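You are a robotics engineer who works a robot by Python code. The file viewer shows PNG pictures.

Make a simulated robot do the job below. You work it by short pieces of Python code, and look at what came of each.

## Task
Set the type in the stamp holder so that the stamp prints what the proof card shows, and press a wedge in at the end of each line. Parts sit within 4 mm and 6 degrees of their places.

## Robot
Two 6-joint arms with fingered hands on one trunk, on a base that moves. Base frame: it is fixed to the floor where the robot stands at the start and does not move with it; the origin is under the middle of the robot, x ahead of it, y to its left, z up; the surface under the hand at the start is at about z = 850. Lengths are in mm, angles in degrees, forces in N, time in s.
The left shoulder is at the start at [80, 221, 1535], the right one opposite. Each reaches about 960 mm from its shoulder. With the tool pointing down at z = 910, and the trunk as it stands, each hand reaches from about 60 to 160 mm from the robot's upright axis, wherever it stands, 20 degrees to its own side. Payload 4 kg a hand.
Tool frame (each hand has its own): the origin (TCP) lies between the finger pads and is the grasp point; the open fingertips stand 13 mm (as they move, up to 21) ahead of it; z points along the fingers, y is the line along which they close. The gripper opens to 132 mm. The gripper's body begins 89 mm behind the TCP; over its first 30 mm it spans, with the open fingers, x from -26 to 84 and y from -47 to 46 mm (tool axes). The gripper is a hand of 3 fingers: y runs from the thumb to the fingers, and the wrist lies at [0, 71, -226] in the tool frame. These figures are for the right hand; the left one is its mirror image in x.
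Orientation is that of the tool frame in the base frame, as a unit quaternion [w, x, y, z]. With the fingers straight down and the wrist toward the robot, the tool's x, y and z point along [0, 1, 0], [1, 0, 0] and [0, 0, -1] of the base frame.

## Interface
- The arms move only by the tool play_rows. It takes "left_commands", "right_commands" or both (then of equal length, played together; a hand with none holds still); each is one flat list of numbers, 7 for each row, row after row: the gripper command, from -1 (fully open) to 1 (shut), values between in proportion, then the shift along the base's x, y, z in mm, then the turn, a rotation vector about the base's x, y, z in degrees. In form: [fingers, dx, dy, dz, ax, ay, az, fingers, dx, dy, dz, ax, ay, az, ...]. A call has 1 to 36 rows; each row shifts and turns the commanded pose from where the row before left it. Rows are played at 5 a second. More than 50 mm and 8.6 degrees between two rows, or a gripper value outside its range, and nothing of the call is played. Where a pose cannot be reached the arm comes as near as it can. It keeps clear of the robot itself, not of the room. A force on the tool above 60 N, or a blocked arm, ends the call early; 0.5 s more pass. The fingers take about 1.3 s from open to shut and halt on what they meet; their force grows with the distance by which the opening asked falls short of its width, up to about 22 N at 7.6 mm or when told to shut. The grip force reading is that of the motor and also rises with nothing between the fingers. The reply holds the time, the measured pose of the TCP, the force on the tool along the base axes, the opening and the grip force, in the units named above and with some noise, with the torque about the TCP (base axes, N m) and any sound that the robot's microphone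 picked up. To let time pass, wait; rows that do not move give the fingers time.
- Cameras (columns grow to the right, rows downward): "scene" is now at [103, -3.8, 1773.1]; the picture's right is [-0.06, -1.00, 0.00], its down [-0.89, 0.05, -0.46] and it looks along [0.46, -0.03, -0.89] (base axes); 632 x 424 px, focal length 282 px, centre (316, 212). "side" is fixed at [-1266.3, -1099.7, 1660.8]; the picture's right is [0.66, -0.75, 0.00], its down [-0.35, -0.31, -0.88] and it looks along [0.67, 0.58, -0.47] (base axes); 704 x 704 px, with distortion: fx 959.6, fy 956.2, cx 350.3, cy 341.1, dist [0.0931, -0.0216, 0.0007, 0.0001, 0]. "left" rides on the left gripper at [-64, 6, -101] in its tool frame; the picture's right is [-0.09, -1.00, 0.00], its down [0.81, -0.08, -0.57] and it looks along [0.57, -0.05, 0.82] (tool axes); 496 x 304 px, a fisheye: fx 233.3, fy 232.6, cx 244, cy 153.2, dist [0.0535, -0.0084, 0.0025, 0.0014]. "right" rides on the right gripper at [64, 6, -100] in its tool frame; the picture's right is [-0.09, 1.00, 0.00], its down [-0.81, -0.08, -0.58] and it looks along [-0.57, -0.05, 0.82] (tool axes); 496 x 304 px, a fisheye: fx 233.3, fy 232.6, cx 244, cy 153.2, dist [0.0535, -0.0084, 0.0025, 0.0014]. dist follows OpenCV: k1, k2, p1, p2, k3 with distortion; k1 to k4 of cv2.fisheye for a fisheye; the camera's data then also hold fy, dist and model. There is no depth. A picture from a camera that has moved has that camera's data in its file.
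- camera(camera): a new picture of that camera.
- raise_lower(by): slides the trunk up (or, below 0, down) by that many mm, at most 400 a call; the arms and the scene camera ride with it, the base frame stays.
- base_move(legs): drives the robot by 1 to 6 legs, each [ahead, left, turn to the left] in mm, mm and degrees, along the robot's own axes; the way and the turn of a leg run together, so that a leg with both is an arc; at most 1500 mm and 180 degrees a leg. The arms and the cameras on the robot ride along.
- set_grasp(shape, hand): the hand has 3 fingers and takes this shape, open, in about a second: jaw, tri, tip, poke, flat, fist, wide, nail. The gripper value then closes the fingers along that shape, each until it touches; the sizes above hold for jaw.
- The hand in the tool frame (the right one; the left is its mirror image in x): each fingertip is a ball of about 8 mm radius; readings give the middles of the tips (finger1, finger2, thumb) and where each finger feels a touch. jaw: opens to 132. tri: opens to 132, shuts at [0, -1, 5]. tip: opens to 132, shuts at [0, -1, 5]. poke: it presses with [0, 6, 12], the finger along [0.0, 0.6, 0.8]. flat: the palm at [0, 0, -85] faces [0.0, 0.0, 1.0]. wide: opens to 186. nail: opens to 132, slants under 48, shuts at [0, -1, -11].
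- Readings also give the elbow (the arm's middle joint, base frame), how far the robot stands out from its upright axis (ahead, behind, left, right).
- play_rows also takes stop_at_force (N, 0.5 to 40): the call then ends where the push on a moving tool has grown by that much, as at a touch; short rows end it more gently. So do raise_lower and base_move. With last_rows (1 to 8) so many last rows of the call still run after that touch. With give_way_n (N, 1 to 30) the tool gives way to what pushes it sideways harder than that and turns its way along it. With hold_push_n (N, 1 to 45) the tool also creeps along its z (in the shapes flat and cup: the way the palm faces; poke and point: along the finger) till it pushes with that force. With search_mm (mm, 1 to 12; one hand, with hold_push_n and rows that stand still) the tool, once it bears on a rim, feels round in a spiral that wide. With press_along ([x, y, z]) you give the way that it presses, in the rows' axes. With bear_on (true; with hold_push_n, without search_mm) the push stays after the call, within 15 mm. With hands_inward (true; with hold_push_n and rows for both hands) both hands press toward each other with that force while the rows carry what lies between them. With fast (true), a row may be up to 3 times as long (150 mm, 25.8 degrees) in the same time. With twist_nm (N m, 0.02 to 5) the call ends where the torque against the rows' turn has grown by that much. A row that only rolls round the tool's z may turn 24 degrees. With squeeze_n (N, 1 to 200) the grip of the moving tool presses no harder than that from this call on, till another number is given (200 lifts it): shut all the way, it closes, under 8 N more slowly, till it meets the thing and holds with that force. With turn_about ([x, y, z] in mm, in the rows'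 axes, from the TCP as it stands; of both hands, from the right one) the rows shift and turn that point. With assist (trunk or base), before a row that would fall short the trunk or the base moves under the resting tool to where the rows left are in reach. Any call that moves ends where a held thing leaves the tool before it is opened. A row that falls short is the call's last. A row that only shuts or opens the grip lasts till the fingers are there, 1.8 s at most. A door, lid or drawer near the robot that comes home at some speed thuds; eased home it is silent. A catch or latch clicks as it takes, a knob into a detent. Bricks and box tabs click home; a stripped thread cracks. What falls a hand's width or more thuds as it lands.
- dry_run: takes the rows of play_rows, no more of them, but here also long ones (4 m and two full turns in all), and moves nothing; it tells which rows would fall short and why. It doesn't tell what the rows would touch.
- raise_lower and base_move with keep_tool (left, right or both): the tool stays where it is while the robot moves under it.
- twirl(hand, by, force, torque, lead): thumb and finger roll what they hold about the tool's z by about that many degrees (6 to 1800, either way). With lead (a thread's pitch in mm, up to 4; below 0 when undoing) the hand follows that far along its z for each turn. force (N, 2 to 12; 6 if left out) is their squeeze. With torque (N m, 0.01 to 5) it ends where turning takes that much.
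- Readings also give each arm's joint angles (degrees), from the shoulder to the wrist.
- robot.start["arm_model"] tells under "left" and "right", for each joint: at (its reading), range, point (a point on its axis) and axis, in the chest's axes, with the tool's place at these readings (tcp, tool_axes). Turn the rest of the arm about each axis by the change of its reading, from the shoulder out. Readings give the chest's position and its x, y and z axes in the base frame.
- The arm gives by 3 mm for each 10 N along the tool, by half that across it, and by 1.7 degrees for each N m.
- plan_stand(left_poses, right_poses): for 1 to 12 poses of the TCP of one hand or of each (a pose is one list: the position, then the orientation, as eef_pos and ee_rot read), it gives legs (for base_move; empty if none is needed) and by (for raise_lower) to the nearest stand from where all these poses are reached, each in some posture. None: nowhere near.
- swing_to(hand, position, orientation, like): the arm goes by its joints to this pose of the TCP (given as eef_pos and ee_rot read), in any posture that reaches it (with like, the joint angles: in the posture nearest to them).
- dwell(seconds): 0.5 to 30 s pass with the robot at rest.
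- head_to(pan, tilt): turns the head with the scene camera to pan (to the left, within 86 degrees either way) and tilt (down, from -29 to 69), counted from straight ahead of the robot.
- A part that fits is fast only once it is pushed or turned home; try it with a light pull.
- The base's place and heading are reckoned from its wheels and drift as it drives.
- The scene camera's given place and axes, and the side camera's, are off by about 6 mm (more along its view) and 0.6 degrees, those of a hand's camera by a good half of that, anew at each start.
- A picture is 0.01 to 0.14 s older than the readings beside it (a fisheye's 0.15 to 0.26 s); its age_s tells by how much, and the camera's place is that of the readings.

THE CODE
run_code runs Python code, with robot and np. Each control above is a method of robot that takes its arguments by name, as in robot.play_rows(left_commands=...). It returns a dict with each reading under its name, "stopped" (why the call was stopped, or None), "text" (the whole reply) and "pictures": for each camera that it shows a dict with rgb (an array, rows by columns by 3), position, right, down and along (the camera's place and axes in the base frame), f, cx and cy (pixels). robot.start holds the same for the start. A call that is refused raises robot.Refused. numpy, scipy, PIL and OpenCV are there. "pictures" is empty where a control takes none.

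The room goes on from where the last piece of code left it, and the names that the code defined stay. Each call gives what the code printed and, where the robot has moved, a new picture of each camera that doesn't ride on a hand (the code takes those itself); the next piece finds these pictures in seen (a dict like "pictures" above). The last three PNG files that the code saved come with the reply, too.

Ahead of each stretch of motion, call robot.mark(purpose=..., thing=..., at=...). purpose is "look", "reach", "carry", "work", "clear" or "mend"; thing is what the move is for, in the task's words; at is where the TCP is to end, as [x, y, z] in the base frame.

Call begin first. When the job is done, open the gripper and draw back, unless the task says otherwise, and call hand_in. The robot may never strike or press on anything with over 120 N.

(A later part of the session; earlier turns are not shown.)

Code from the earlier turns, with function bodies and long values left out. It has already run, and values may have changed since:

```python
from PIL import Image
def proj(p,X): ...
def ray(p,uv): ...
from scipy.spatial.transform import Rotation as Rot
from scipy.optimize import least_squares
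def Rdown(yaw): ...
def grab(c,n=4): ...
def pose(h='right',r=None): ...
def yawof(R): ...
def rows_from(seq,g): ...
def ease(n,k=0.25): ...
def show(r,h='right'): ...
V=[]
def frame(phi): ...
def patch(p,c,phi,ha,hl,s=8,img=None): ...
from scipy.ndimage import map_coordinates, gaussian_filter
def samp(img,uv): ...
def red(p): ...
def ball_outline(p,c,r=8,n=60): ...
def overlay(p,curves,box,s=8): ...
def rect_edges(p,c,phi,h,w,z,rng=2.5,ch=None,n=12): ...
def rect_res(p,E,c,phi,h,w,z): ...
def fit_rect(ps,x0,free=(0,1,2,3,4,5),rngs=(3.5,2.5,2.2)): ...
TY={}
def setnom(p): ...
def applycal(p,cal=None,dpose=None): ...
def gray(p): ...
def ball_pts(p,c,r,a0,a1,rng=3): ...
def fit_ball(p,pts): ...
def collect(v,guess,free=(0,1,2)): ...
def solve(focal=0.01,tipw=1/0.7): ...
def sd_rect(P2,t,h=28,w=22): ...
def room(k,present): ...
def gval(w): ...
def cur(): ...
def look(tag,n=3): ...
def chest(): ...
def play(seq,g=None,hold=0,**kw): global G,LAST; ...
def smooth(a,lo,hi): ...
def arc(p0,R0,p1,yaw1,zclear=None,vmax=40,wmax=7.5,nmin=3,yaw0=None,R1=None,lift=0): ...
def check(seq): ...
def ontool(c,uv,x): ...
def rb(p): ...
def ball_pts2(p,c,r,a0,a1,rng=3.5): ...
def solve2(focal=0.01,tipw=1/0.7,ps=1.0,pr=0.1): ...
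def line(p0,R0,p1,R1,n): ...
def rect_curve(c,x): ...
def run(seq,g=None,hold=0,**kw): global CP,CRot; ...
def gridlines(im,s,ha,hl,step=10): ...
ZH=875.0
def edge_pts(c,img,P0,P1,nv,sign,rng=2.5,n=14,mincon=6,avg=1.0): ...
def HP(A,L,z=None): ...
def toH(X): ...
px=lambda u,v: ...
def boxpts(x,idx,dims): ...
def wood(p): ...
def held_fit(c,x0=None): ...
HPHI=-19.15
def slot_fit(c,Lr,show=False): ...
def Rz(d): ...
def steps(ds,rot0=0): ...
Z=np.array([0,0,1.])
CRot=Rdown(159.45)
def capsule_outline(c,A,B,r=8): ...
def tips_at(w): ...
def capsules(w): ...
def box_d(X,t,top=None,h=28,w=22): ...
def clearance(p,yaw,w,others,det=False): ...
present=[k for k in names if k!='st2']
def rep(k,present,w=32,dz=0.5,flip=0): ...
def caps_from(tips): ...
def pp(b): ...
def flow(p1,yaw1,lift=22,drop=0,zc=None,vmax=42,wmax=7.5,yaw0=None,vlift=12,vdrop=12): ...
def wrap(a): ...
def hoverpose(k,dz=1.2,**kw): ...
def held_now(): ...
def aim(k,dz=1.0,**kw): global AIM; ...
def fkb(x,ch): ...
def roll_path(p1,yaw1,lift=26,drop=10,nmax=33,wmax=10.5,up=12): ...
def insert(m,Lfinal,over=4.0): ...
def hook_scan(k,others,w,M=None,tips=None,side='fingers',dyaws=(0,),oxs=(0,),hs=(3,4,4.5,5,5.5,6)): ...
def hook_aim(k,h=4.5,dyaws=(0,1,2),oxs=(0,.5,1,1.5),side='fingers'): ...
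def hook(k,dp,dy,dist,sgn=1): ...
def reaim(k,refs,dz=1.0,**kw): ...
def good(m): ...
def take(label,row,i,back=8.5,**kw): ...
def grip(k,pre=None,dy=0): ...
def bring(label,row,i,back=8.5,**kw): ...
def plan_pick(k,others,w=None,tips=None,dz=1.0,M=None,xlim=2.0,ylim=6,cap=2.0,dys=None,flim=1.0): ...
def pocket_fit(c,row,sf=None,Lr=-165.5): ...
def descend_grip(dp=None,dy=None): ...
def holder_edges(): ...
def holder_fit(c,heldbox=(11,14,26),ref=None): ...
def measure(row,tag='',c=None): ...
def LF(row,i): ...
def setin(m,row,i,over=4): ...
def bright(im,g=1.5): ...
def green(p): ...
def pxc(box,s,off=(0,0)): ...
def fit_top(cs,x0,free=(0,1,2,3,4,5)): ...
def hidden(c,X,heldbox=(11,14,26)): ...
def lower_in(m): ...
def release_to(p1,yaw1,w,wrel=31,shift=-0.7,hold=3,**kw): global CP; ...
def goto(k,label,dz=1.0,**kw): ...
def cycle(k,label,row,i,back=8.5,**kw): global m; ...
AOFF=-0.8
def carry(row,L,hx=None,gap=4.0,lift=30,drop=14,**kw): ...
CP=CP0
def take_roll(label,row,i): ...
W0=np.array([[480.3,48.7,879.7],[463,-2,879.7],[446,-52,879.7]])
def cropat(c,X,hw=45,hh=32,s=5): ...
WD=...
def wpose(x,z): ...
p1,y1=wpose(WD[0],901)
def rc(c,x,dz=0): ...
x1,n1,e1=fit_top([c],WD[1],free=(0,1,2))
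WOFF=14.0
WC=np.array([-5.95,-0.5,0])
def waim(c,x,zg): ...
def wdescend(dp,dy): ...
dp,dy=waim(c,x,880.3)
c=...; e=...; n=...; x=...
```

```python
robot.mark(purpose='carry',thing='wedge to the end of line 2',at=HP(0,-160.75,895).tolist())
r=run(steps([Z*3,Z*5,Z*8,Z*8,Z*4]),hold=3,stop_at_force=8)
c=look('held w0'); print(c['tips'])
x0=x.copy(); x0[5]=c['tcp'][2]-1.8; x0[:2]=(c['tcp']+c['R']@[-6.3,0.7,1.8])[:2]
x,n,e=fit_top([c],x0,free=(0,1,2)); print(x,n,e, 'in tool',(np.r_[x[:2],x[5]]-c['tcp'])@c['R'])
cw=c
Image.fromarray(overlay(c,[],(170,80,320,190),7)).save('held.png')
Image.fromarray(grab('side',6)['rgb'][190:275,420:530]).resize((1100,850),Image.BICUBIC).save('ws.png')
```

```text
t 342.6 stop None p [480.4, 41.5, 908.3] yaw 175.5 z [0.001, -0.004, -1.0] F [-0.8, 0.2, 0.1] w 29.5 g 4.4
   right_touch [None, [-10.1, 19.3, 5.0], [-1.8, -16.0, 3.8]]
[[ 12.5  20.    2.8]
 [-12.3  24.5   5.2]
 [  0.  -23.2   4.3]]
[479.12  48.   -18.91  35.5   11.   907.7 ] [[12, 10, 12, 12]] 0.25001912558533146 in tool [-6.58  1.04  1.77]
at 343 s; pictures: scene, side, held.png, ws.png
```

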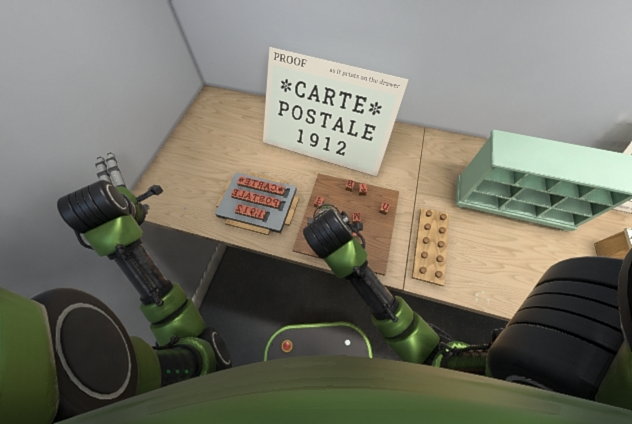

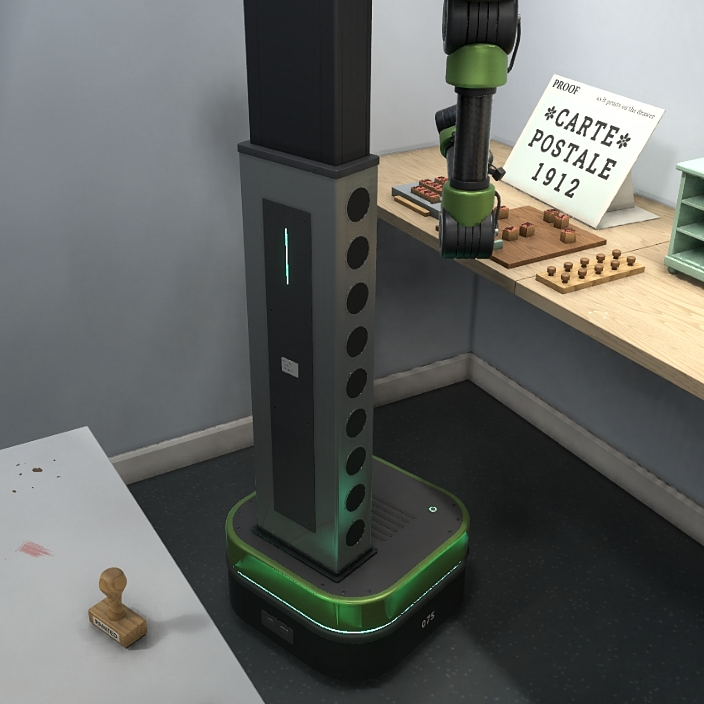

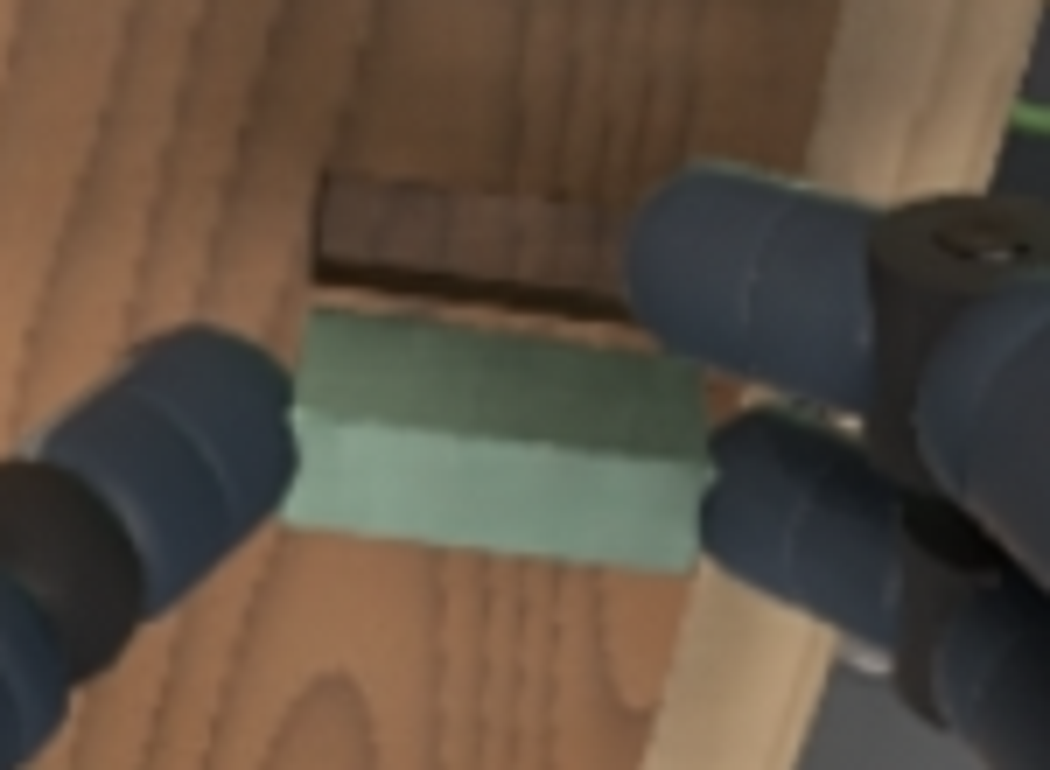

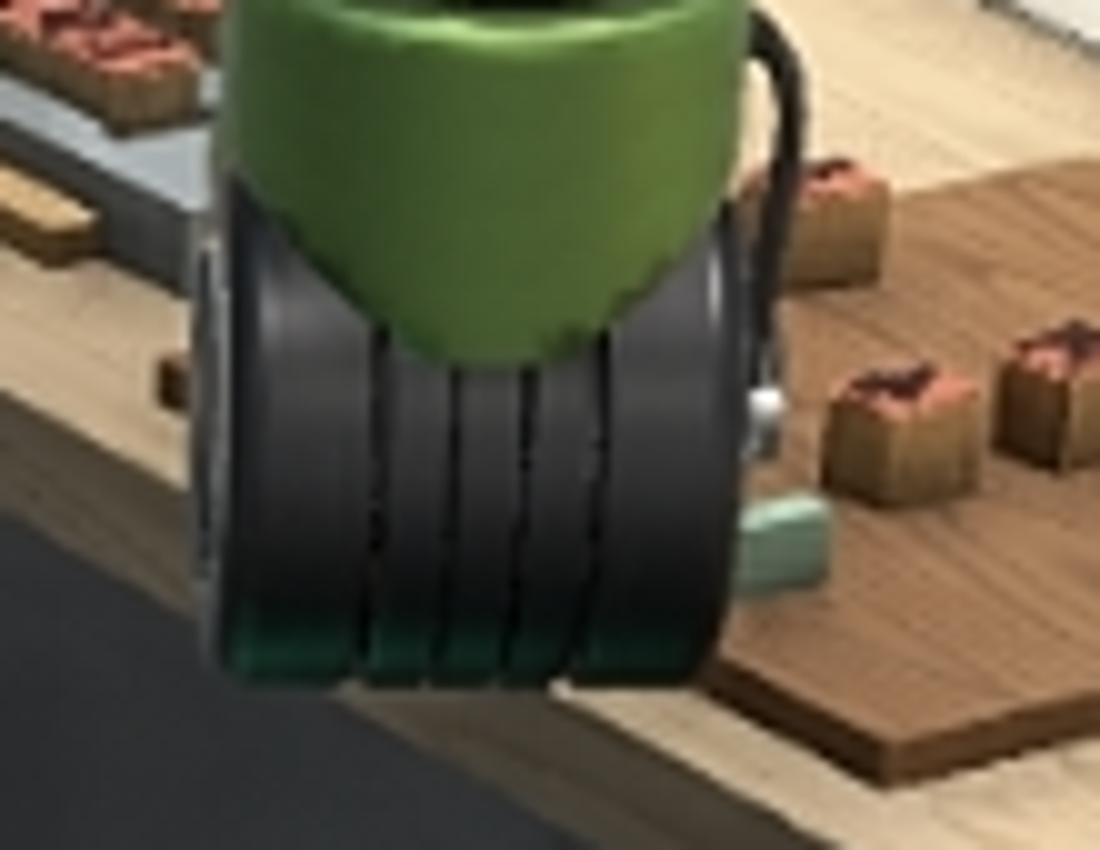

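```python
c=cw; a,l=frame(-18.7); C0=np.r_[WD[0][:2],862.]
rgb=c['rgb'].astype(float)
for A in (10,4,-2):
    t=np.arange(-14,22,.5); X=C0+a*A+t[:,None]*l; uv=proj(c,X)
    g=samp(gray(c),uv); gr=samp(rgb[...,1]-rgb[...,0],uv)
    print(A,' '.join('%.1f:%d/%d'%(ti,gi,hi) for ti,gi,hi in zip(t,g,gr)))
print('cam',(c['position']-C0)@a,(c['position']-C0)@l,c['position'][2]-862, 'top centre',(np.r_[x[:2],x[5]]-C0)@a,(np.r_[x[:2],x[5]]-C0)@l,x[5]-862)
```

```text
10 -14.0:74/-25 -13.5:74/-25 -13.0:74/-25 -12.5:75/-25 -12.0:76/-25 -11.5:76/-25 -11.0:76/-25 -10.5:76/-24 -10.0:75/-23 -9.5:69/-21 -9.0:63/-19 -8.5:57/-17 -8.0:59/-17 -7.5:62/-16 -7.0:65/-16 -6.5:66/-16 -6.0:67/-17 -5.5:68/-18 -5.0:70/-19 -4.5:71/-19 -4.0:72/-19 -3.5:72/-19 -3.0:73/-18 -2.5:73/-19 -2.0:73/-20 -1.5:73/-20 -1.0:73/-19 -0.5:74/-18 0.0:69/-17 0.5:62/-16 1.0:51/-15 1.5:42/-14 2.0:36/-13 2.5:33/-12 3.0:32/-12 3.5:34/-13 4.0:42/-15 4.5:61/-18 5.0:76/-19 5.5:89/-19 6.0:86/-15 6.5:82/-11 7.0:74/-5 7.5:70/0 8.0:70/5 8.5:73/8 9.0:77/10 9.5:80/11 10.0:82/11 10.5:84/11 11.0:86/11 11.5:88/12 12.0:90/12 12.5:91/12 13.0:91/13 13.5:92/13 14.0:94/13 14.5:95/13 15.0:96/13 15.5:97/13 16.0:97/13 16.5:97/13 17.0:97/13 17.5:98/14 18.0:99/14 18.5:99/14 19.0:99/14 19.5:100/14 20.0:103/15 20.5:109/16 21.0:117/18 21.5:126/19
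4 -14.0:72/-22 -13.5:72/-23 -13.0:72/-23 -12.5:72/-24 -12.0:72/-23 -11.5:71/-23 -11.0:70/-23 -10.5:69/-22 -10.0:68/-22 -9.5:68/-22 -9.0:69/-21 -8.5:70/-21 -8.0:73/-21 -7.5:74/-21 -7.0:76/-21 -6.5:75/-21 -6.0:75/-20 -5.5:75/-20 -5.0:75/-20 -4.5:76/-20 -4.0:76/-20 -3.5:76/-20 -3.0:74/-20 -2.5:73/-19 -2.0:72/-19 -1.5:73/-19 -1.0:72/-19 -0.5:71/-18 0.0:68/-17 0.5:62/-15 1.0:51/-14 1.5:42/-12 2.0:35/-10 2.5:33/-10 3.0:31/-11 3.5:35/-13 4.0:43/-15 4.5:60/-19 5.0:77/-22 5.5:95/-23 6.0:95/-21 6.5:92/-17 7.0:83/-10 7.5:78/-4 8.0:77/1 8.5:76/5 9.0:75/7 9.5:76/9 10.0:77/10 10.5:79/10 11.0:81/11 11.5:81/11 12.0:81/11 12.5:82/11 13.0:83/12 13.5:85/12 14.0:86/12 14.5:86/12 15.0:87/12 15.5:88/13 16.0:88/13 16.5:89/13 17.0:90/13 17.5:90/12 18.0:91/12 18.5:92/12 19.0:92/13 19.5:94/13 20.0:96/14 20.5:103/15 21.0:111/16 21.5:122/17
-2 -14.0:69/-22 -13.5:69/-22 -13.0:69/-22 -12.5:68/-22 -12.0:69/-23 -11.5:69/-22 -11.0:68/-22 -10.5:67/-22 -10.0:67/-21 -9.5:68/-21 -9.0:72/-21 -8.5:76/-21 -8.0:77/-21 -7.5:78/-21 -7.0:78/-20 -6.5:76/-20 -6.0:75/-20 -5.5:72/-19 -5.0:70/-19 -4.5:69/-18 -4.0:68/-18 -3.5:68/-19 -3.0:70/-19 -2.5:71/-19 -2.0:72/-19 -1.5:71/-19 -1.0:71/-19 -0.5:69/-19 0.0:67/-17 0.5:62/-16 1.0:49/-14 1.5:40/-13 2.0:36/-12 2.5:33/-11 3.0:32/-12 3.5:35/-14 4.0:43/-16 4.5:58/-19 5.0:76/-22 5.5:94/-23 6.0:93/-21 6.5:89/-18 7.0:81/-13 7.5:75/-7 8.0:71/0 8.5:69/3 9.0:68/6 9.5:69/8 10.0:70/9 10.5:70/9 11.0:70/10 11.5:71/10 12.0:72/11 12.5:75/11 13.0:76/11 13.5:78/10 14.0:78/10 14.5:79/10 15.0:79/11 15.5:80/11 16.0:81/11 16.5:82/11 17.0:83/11 17.5:83/11 18.0:83/11 18.5:83/11 19.0:82/12 19.5:84/12 20.0:87/13 20.5:94/14 21.0:103/16 21.5:114/18
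cam 9.784319922200702 -76.00508021719824 156.84001499601254 top centre -0.40081839047720985 -1.692656919388148 45.700816970095275
at 343 s; pictures: none, as the robot has not moved
```

```python
c=cw
cm=setnom(grab('right',8)); cm['tips']=c['tips']; cm=applycal(cm)
im=cm['rgb'][115:170,200:285].astype(float); im=np.clip((im-40)*2.0,0,255).astype(np.uint8)
Image.fromarray(im).resize((85*14,55*14),Image.BICUBIC).save('held.png')
ims=[]
for i,j in ((31,0),(31,1),(58,1),(20,1),(30,0),(30,1)):
    im=cropat(V[i],W0[j]-[0,0,9],hw=42,hh=42,s=6).astype(float); ims.append(np.clip(255*(im/170)**.7,0,255).astype(np.uint8))
Image.fromarray(np.vstack([np.hstack(ims[k:k+3]) for k in (0,3)])).save('w.png')
```

```text
at 343 s; pictures: held.png, w.png
```

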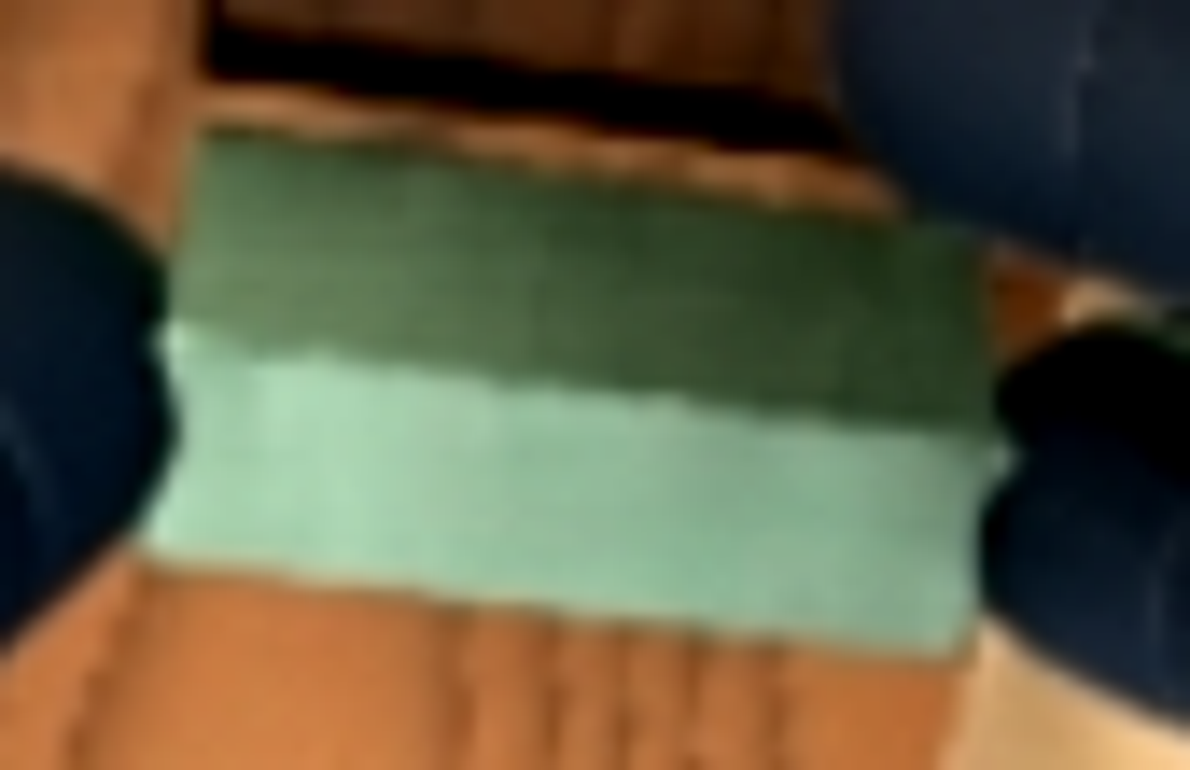

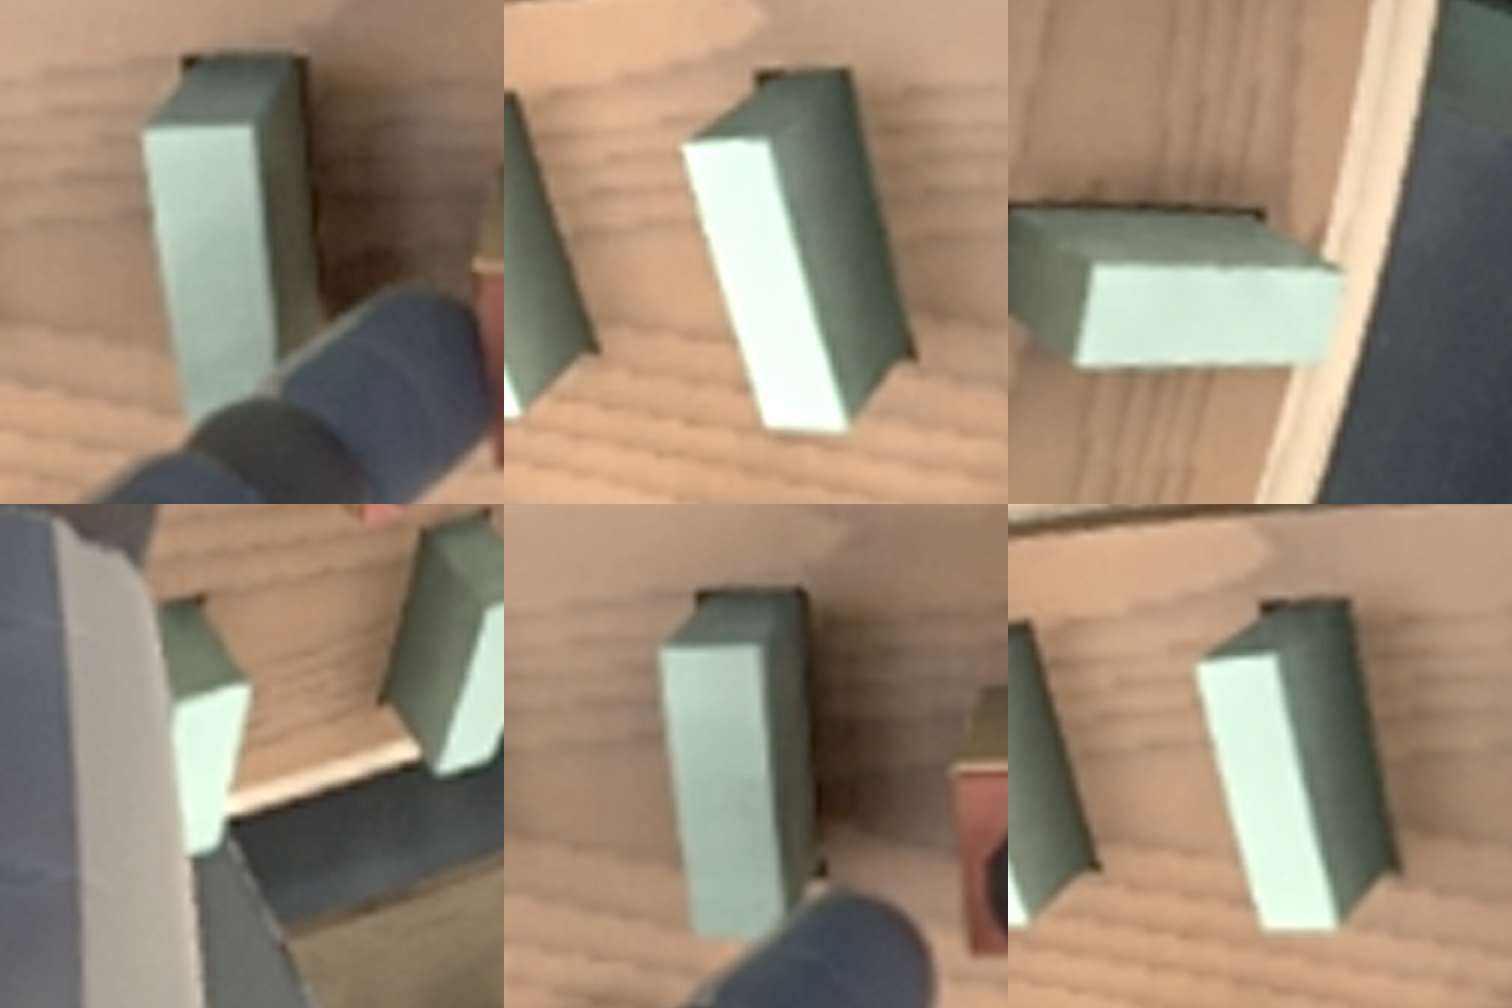

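```python
def gchr(p):
    if 'gchr' not in p:
        a=p['rgb'].astype(float); p['gchr']=gaussian_filter(200*(a[...,1]-0.7*a[...,0]-0.3*a[...,2])/(a[...,1]+30),0.3)
    return p['gchr']
WL,WT,WHV=35.3,11.0,17.0
def wheld(c,x0=None,Hv=None,prior=None):
    # x: top centre in the tool frame, rotation vector (deg) on top of the 14 deg yaw, visible side height
    x=np.array([-6.5,1.0,1.8,0,0,0,WHV]) if x0 is None else np.array(x0,float); xp=x.copy() if prior is None else np.array(prior,float)
    R0=Rot.from_euler('z',WOFF,degrees=True).as_matrix(); w,h=WT/2,WL/2
    def W(x,P3):
        P3=np.array(P3,float); P3[2]*=x[6]
        return c['tcp']+c['R']@(x[:3]+R0@Rot.from_rotvec(x[3:6],degrees=True).as_matrix()@P3)
    edges=[(green,(w,-h+3,0),(w,h-3,0),(1,0,0),14,10),(gchr,(-w,-h+2,0),(-w,h-2,0),(-1,0,0),14,6),(gchr,(w,-h+2,1),(w,h-7,1),(1,0,0),12,6),
           (gchr,(w,-h,.5),(w,-h,.9),(0,-1,0),5,6),(gchr,(w,h,.35),(w,h,.7),(0,1,0),5,6),(gchr,(-w+.8,h,0),(-w+2.3,h,0),(0,1,0),3,6)]
    for rng in (3.,2.2,1.8):
        ob=[]
        for ch,A,B,nv,n,mc in edges:
            N=W(x,nv)-W(x,(0,0,0)); E=edge_pts(c,ch(c),W(x,A),W(x,B),N,-1,rng,n,mc,0.4); ob.append(ray(c,proj(c,E)) if len(E) else np.zeros((0,3)))
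        def f(y):
            out=[]
            for (ch,A,B,nv,n,mc),d in zip(edges,ob):
                nn=np.cross(W(y,A)-c['position'],W(y,B)-c['position']); out.append(d@nn/np.linalg.norm(nn)*233)
            return np.r_[np.concatenate(out),(y[2]-xp[2])*.6,(y[3]-xp[3])*.3,(y[4]-xp[4])*.05,(y[6]-(Hv or xp[6]))*(5 if Hv else .02)]
        r=least_squares(f,x,loss='soft_l1',f_scale=.2); x=r.x
    P=[(w,h,0),(w,-h,0),(-w,-h,0),(-w,h,0),(w,h,0),(w,h,1),(w,-h,1),(w,-h,0)]
    cs=[proj(c,np.vstack([np.linspace(W(x,A),W(x,B),5) for A,B in zip(P[:-1],P[1:])]))]
    top=W(x,(0,0,0)); yv=W(x,(0,1,0))-top; dn=(W(x,(0,0,1))-top)/x[6]
    return dict(x=x,top=top,dn=dn,low=top+dn*x[6],phi=np.degrees(np.arctan2(-yv[1],-yv[0])),cs=cs,n=[len(o) for o in ob],e=np.median(np.abs(r.fun)))
for cc in (cm,cw):
    h=wheld(cc); print(h['x'],h['n'],round(h['e'],2),h['phi'],h['dn'])
h=wheld(cm); hw0=h
Image.fromarray(overlay(cm,h['cs'],(190,100,300,180),9)).save('held.png')
```

```text
[-6.38  0.32  1.6   0.18 -1.13  0.95 18.89] [14, 14, 12, 5, 5, 3] 0.12 -19.378899581840546 [ 0.01  0.01 -1.  ]
[-6.38  0.3   1.59  0.08 -0.96  0.91 18.84] [14, 14, 12, 5, 5, 3] 0.11 -19.33736676303948 [ 0.01  0.01 -1.  ]
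at 343 s; pictures: held.png
```

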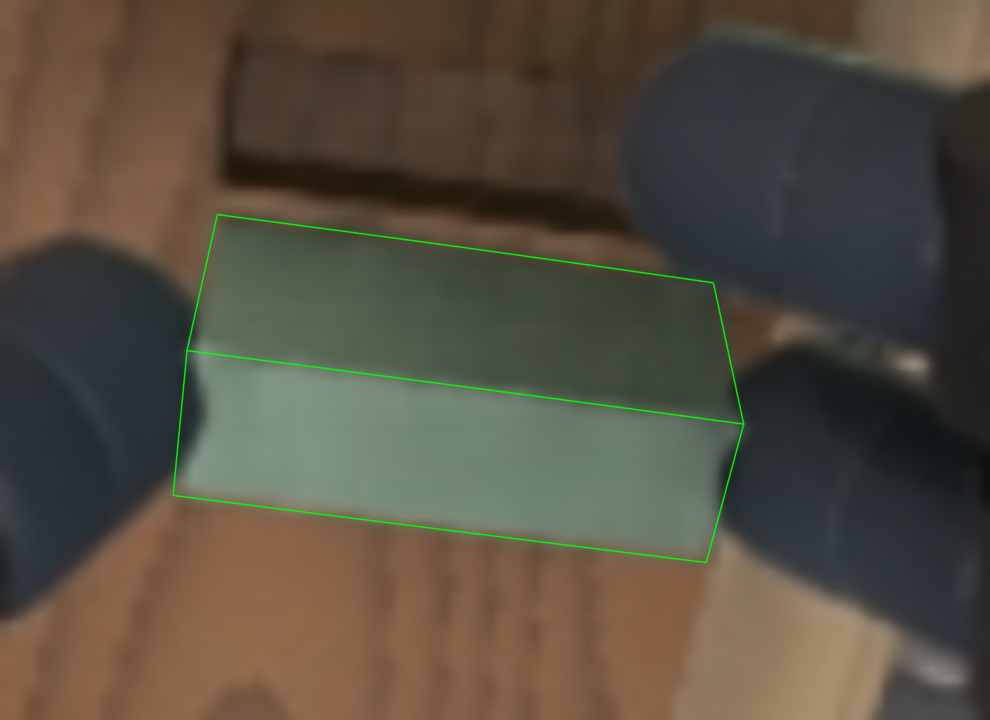

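```python
LP={48:-160.75,0:-160.75,-48:-127.75}
def wcarry(row,hx,ztop,lift=0,dl=-0.7,drop=12,zc=None):
    yaw=HPHI+0.3+180+WOFF+hx[5]; R=Rdown(yaw)
    p1=HP(row+AOFF*0.5,LP[row]+dl,ztop)-R@np.array(hx[:3])
    seq=flow(p1,yaw,lift=lift,drop=drop,zc=zc or p1[2]+drop+6); ck=check(seq); assert ck[0]>0.5,ck
    return run(seq,hold=3)
def wmeasure(row,x0=None,Hv=None):
    c=look('wedge over %d'%row,5); h=wheld(c,x0,Hv); b=toH(h['low'])
    c2=c; x,e,n,cs=holder_fit(c2,heldbox=None,ref=(row,LP[row]))
    print('held',h['x'],h['n'],'holder',x,round(e,2),n)
    m=dict(c=c,h=h,sf=(x,e,n),cs=cs,dA=row+x[0]-b[0],dL=LP[row]+x[1]-b[1],dphi=HPHI+x[2]-h['phi'],top=h['top'][2]-ZH-x[3])
    print('dA %.2f dL %.2f dphi %.2f top above holder %.1f'%(m['dA'],m['dL'],m['dphi'],m['top']),'tcp',toH(c['tcp']),'cmd',toH(CP))
    Image.fromarray(overlay(c,h['cs']+cs,(130,50,350,210),5)).save('hov.png'); return m
r=wcarry(0,hw0['x'],ZH+30,lift=4)
m=wmeasure(0,hw0['x'])
```

```text
t 344.9 stop None p [619.1, 159.4, 908.4] yaw 176.0 z [-0.004, 0.002, -1.0] F [0.4, -0.1, -0.5] w 29.5 g 4.4
   right_touch [None, [-9.9, 17.3, 4.7], [-2.7, -16.1, 4.4]]
held [-5.96  0.19  1.26 -0.14 -3.57  0.58 21.8 ] [10, 14, 12, 5, 5, 3] holder [-0.65 -0.77  0.2  -1.81] 0.06 [9, 21]
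dA -0.35 dL -1.92 dphi -0.51 top above holder 31.9 tcp [   1.65 -166.64  906.32] cmd [   1.59 -167.52  906.6 ]
at 345 s; pictures: scene, side, hov.png
```

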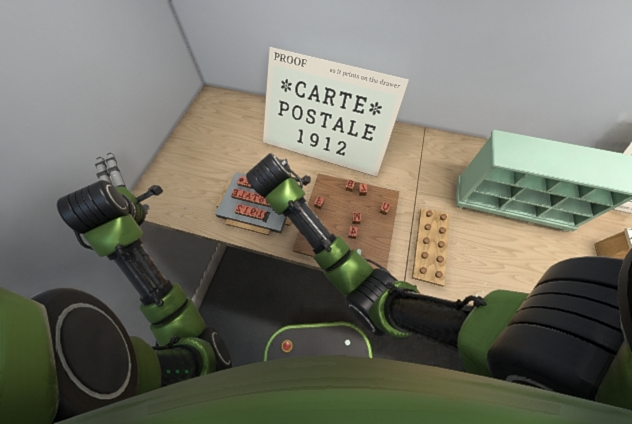

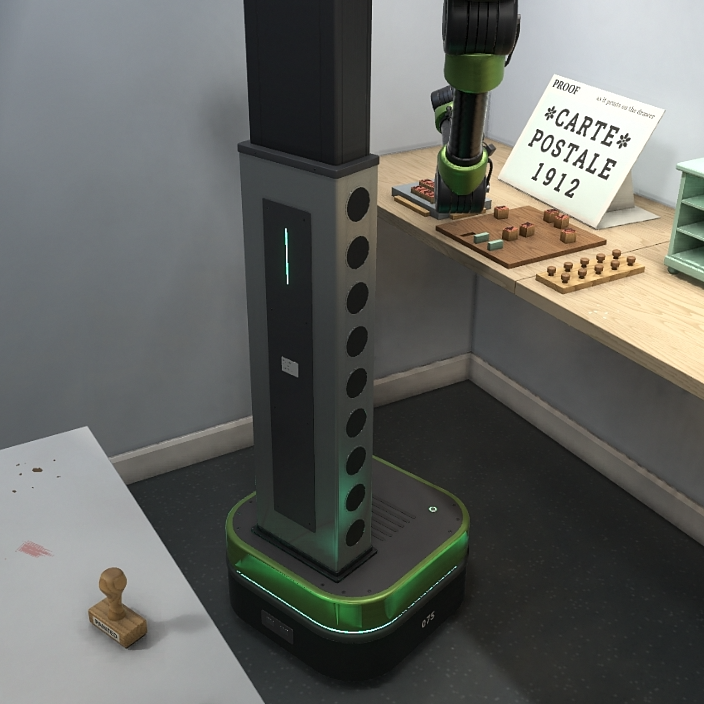

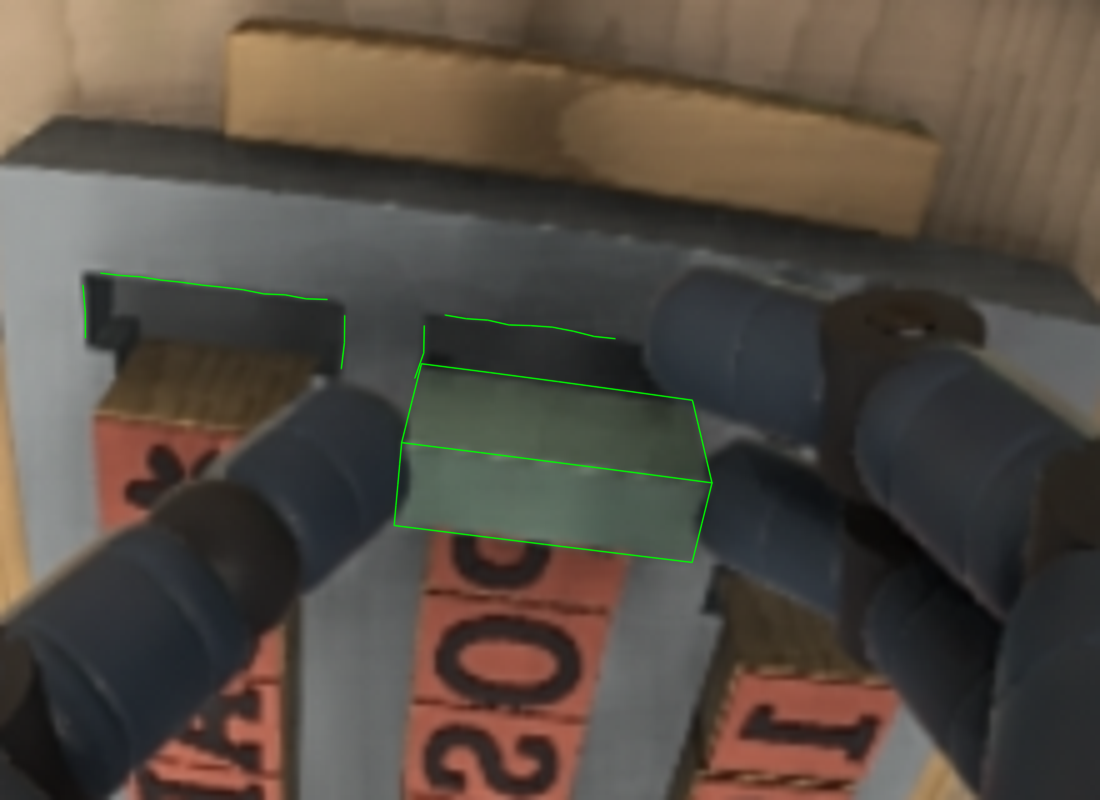

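```python
def boxcurves(c,x,Hh):
    a,l=frame(x[2]); C=np.r_[x[:2],x[5]]; P=[C+a*sa*x[3]/2+l*sl*x[4]/2 for sa,sl in((1,1),(1,-1),(-1,-1),(-1,1))]
    return [rc(c,x)]+[proj(c,np.linspace(p,p-Z*Hh,5)) for p in P]+[rc(c,x,-Hh)]
ims=[]
for i,j,st in ((31,0,[481,47.6]),(30,0,[481.5,47.3]),(31,1,None),(58,1,None),(66,1,None),(71,2,[449.4,-50.4])):
    c=V[i]; best=None
    sts=[st] if st else [[W0[j][0]+dx,W0[j][1]+dy] for dx in (-2,1,4) for dy in (-3,0,3)]
    for s0 in sts:
        try: xx,n,e=fit_top([c],[s0[0],s0[1],-18.7,35.3,11,879.7],free=(0,1,2,5))
        except Exception: continue
        sc=sum(n[0])-20*e
        if np.isfinite(sc) and (best is None or sc>best[0]): best=(sc,xx,n,e)
    xx=best[1]; print(i,j,xx,best[2],round(best[3],2))
    uv=proj(c,np.r_[xx[:2],xx[5]-9]); u,v=int(uv[0]),int(uv[1]); u=np.clip(u,42,454); v=np.clip(v,42,262)
    c2=dict(c); c2['rgb']=np.clip(255*(c['rgb']/170.)**.7,0,255).astype(np.uint8)
    ims.append(overlay(c2,boxcurves(c,xx,17.7),(u-42,v-42,u+42,v+42),6))
Image.fromarray(np.vstack([np.hstack(ims[k:k+3]) for k in (0,3)])).save('w.png')
```

```text
31 0 [484.76  40.95 -18.86  35.3   11.   865.64] [[2, 12, 11, 11]] 0.11
30 0 [483.89  43.45 -18.51  35.3   11.   871.61] [[7, 12, 12, 12]] 0.09
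31 1 [467.32  -3.28 -18.42  35.3   11.   871.4 ] [[12, 12, 12, 12]] 0.06
58 1 [467.75   4.75 -18.38  35.3   11.   868.9 ] [[12, 0, 12, 12]] 0.04
66 1 [473.44 -13.47 -18.05  35.3   11.   907.57] [[12, 12, 8, 7]] 0.06
71 2 [453.63 -42.98 -18.38  35.3   11.   871.19] [[12, 12, 12, 12]] 0.06
at 345 s; pictures: w.png
```

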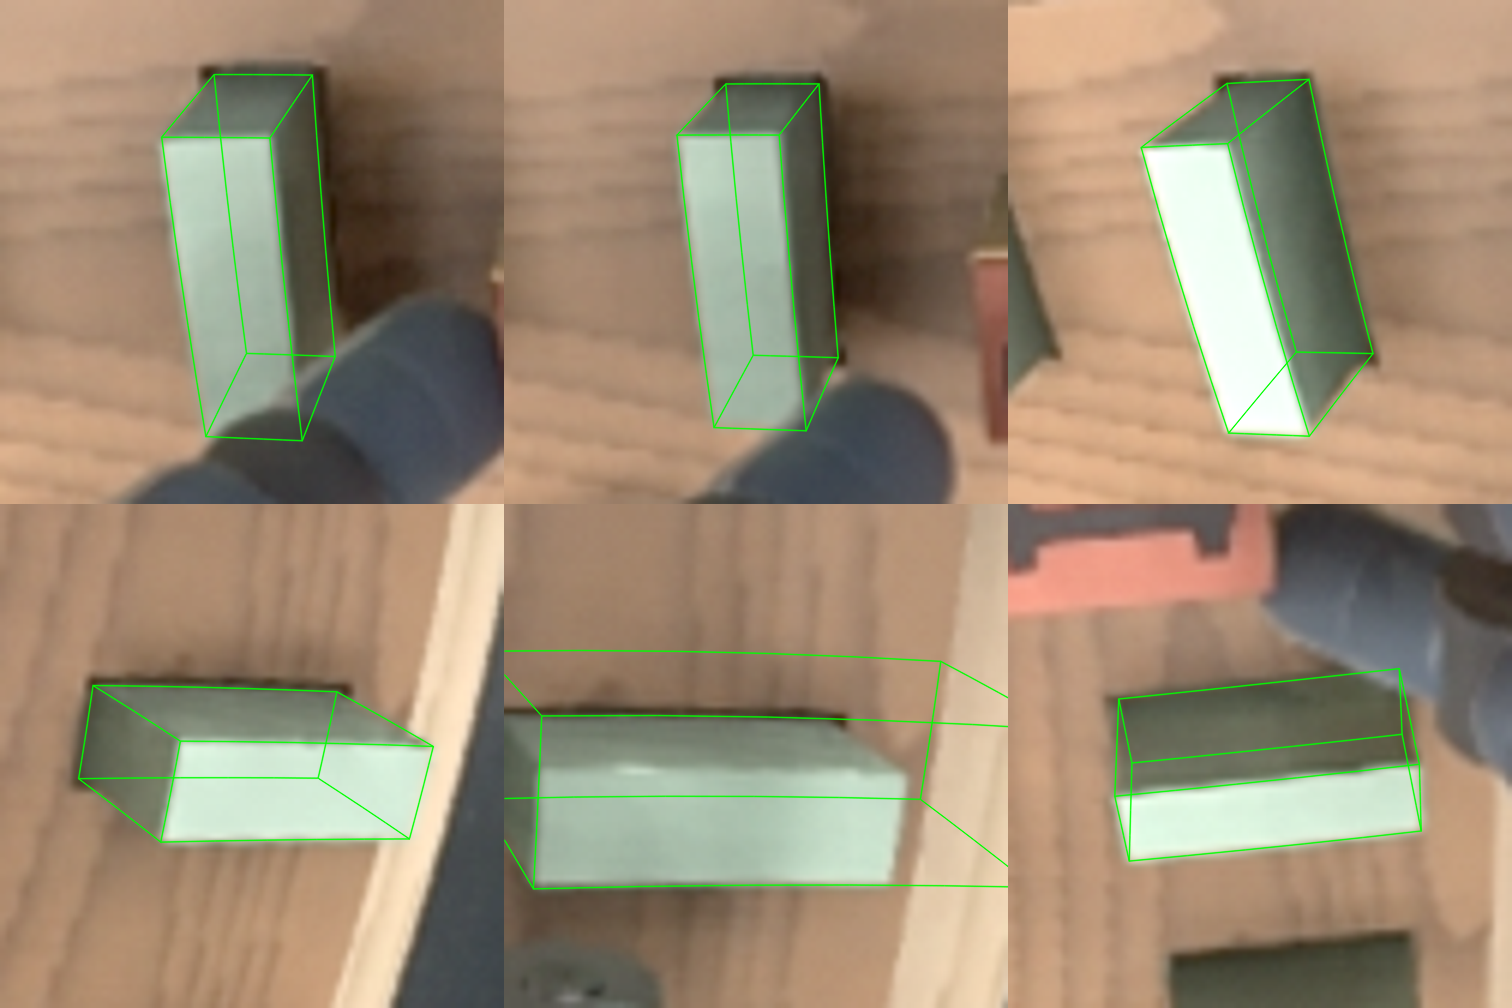

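```python
for i,j,st in ((31,0,[484.76,40.95,-18.86,35.3,11,865.64]),(30,0,[483.89,43.45,-18.51,35.3,11.,871.61]),(31,1,[467.32,-3.28,-18.42,35.3,11.,871.4]),(71,2,[453.63,-42.98,-18.38,35.3,11.,871.19])):
    c=V[i]; c2=applycal(dict(c)); print(i,c['position'],c2['position'],c['along'],c2['along'],c['f'],c2['f'],c['tcp'])
    xx,n,e=fit_top([c2],st,free=(0,1,2,3,4)); print(xx,n,e)
c=V[-4]; print(c['tag'],c['position'],c['tcp'])
```

```text
31 [433.3 103.3 988.2] [429.47 107.47 997.2 ] [ 0.56 -0.16 -0.82] [ 0.56 -0.15 -0.82] 233.3 233.30085809846952 [495.68  85.92 888.5 ]
[482.64  41.81 -18.7   34.92  12.05 865.64] [[8, 12, 12, 11]] 0.0690935711823597
30 [ 436.6  105.8 1005.7] [ 432.73  109.92 1014.71] [ 0.56 -0.15 -0.82] [ 0.56 -0.15 -0.82] 233.3 233.30085809846952 [499.14  89.15 905.98]
[482.48  44.19 -18.82  37.69  11.52 871.61] [[7, 12, 12, 12]] 0.09118884679400452
31 [433.3 103.3 988.2] [429.47 107.47 997.2 ] [ 0.56 -0.16 -0.82] [ 0.56 -0.15 -0.82] 233.3 233.30085809846952 [495.68  85.92 888.5 ]
[465.    -6.03 -18.65  37.7   11.74 871.4 ] [[12, 12, 12, 12]] 0.07593556457872452
71 [ 413.7 -152.2  988.9] [ 408.93 -155.14  997.94] [ 0.25  0.51 -0.82] [ 0.25  0.51 -0.82] 233.3 233.30085809846952 [441.77 -94.83 888.63]
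[ 452.45 -227.26  -19.03  -86.86 -345.18  871.19] [[12, 0, 0, 12]] 0.07288498762146034
hover w0 [ 467.8  -19.4 1001.8] [478.76  43.45 901.49]
at 345 s; pictures: none, as the robot has not moved
```

```python
c=m['c']
for Hv in (17.5,18.5,20):
    h=wheld(c,hw0['x'],Hv); print(Hv,h['x'],'top',toH(h['top']),'low',toH(h['low']),'phi',h['phi'],h['dn'])
print(m['sf'], ZH)
# scale check from the set types' faces
for row,i in ((0,5),(0,4),(-48,3),(48,6)):
    p=HP(row,LF(row,i),0)
    try:
        x,Es,e=fit_rect([c],[p[0],p[1],HPHI+.25,TY['B'][3],TY['B'][4],886.7],free=(0,1),rngs=(3,2.2)); print(row,i,toH(np.r_[x[:2],0]),LF(row,i),[int((Es[0][:,0]==k).sum()) for k in range(4)],round(e,2))
    except Exception as ex: print(ex)
im=np.clip(255*(c['rgb']/140.)**.7,0,255).astype(np.uint8)
Image.fromarray(im[90:200,135:330]).resize((195*7,110*7),Image.BICUBIC).save('hov.png')
```

```text
17.5 [-5.09  1.5  -0.53  7.99  2.2   6.86 17.53] top [  -1.14 -162.13  906.86] low [   1.17 -162.9   889.5 ] phi -24.602226224367268 [ 0.11 -0.09 -0.99]
18.5 [-5.82  0.28  1.09  0.64  0.46  1.53 18.56] top [  -0.16 -161.1   905.23] low [  -0.05 -161.26  886.67] phi -19.388457588919117 [ 0.   -0.01 -1.  ]
20 [-5.97  0.22  1.3   0.2  -1.46  0.77 20.02] top [  -0.14 -160.93  905.02] low [  -0.19 -160.44  885.01] phi -18.63499803201909 [ 0.01  0.02 -1.  ]
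(array([-0.65, -0.77,  0.2 , -1.81]), np.float64(0.06166938963491772), [9, 21]) 875.0
0 5 [  -0.21 -115.16    0.  ] -117.8 [12, 12, 7, 0] 0.26
0 4 [ -0.34 -95.04   0.  ] -95.8 [12, 12, 3, 0] 0.21
-48 3 [ -48.57 -104.41    0.  ] -106.8 [12, 12, 5, 0] 0.11
48 6 [  46.49 -142.18    0.  ] -139.8 [11, 0, 0, 9] 0.04
at 345 s; pictures: hov.png
```

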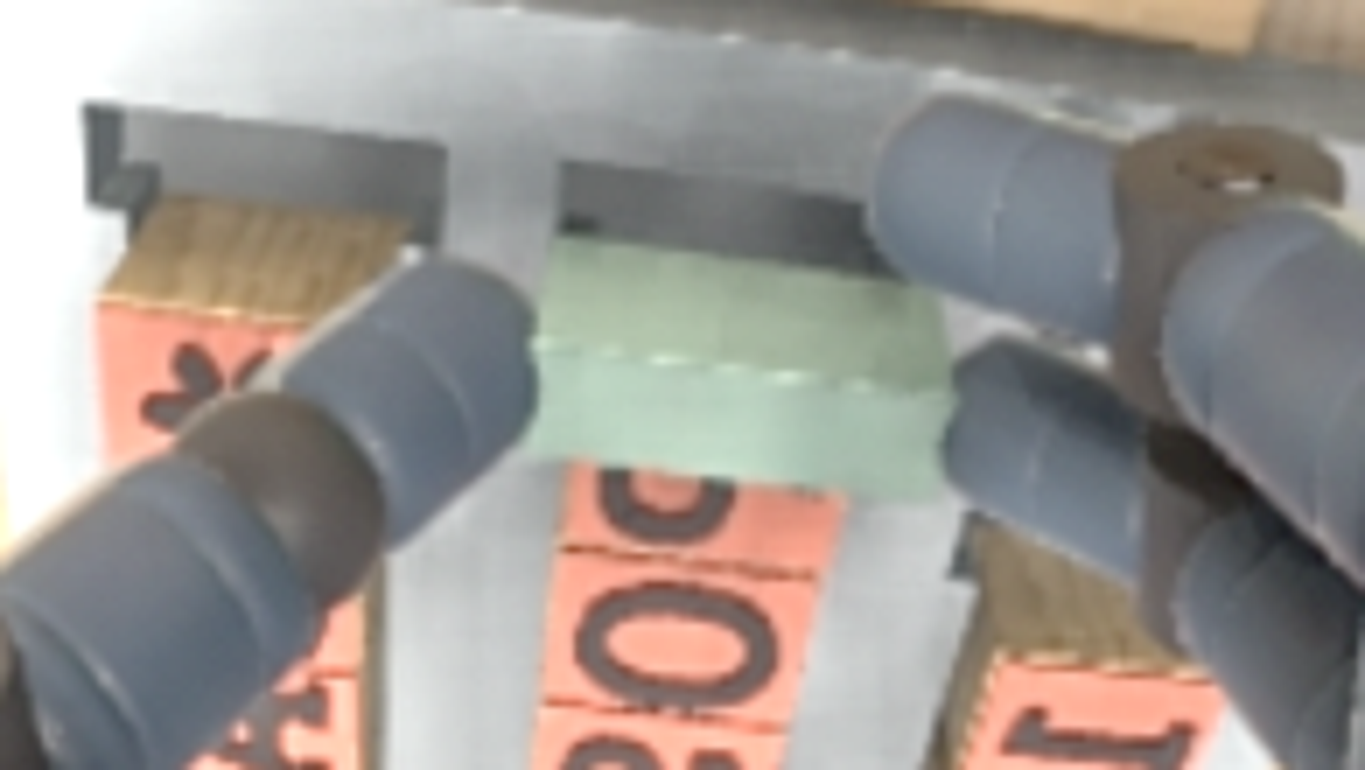

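```python
a,l=frame(HPHI); z0=CP[2]
ds=[a*-0.5+l*-1.0-Z*1.0,-Z*2]+[-Z*1.5]*9
r=run(steps(ds),stop_at_force=3); print('went',z0-CP[2])
r=run(steps([Z*0]),hold=1) if False else r
m2=wmeasure(0,hw0['x'],18.7)
c=m2['c']; im=np.clip(255*(c['rgb']/140.)**.7,0,255).astype(np.uint8)
Image.fromarray(im[80:200,135:330]).resize((195*6,120*6),Image.BICUBIC).save('set.png')
```

```text
t 347.3 stop stopped in row 9 (right hand): the force on the tool changed by as much as was asked; the commanded pose now lies on the row's line, as far along as the tool got p [617.2, 158.6, 899.6] yaw 176.0 z [-0.004, 0.004, -1.0] F [1.2, -0.5, -0.4] w 30.3 g 5.5
   right_touch [None, [-10.2, 19.3, 4.3], [-2.6, -16.2, 4.1]]
went 6.995506269205862
held [-3.95 -0.49 -2.45 -6.22 -0.99 -2.61 18.71] [13, 14, 12, 5, 5, 3] holder [ 0.12 -0.17  0.43 -1.05] 0.08 [8, 17]
dA 2.12 dL 2.45 dphi -3.56 top above holder 27.0 tcp [   0.67 -167.51  898.46] cmd [  -0.13 -169.02  899.6 ]
at 347 s; pictures: scene, side, hov.png, set.png
```

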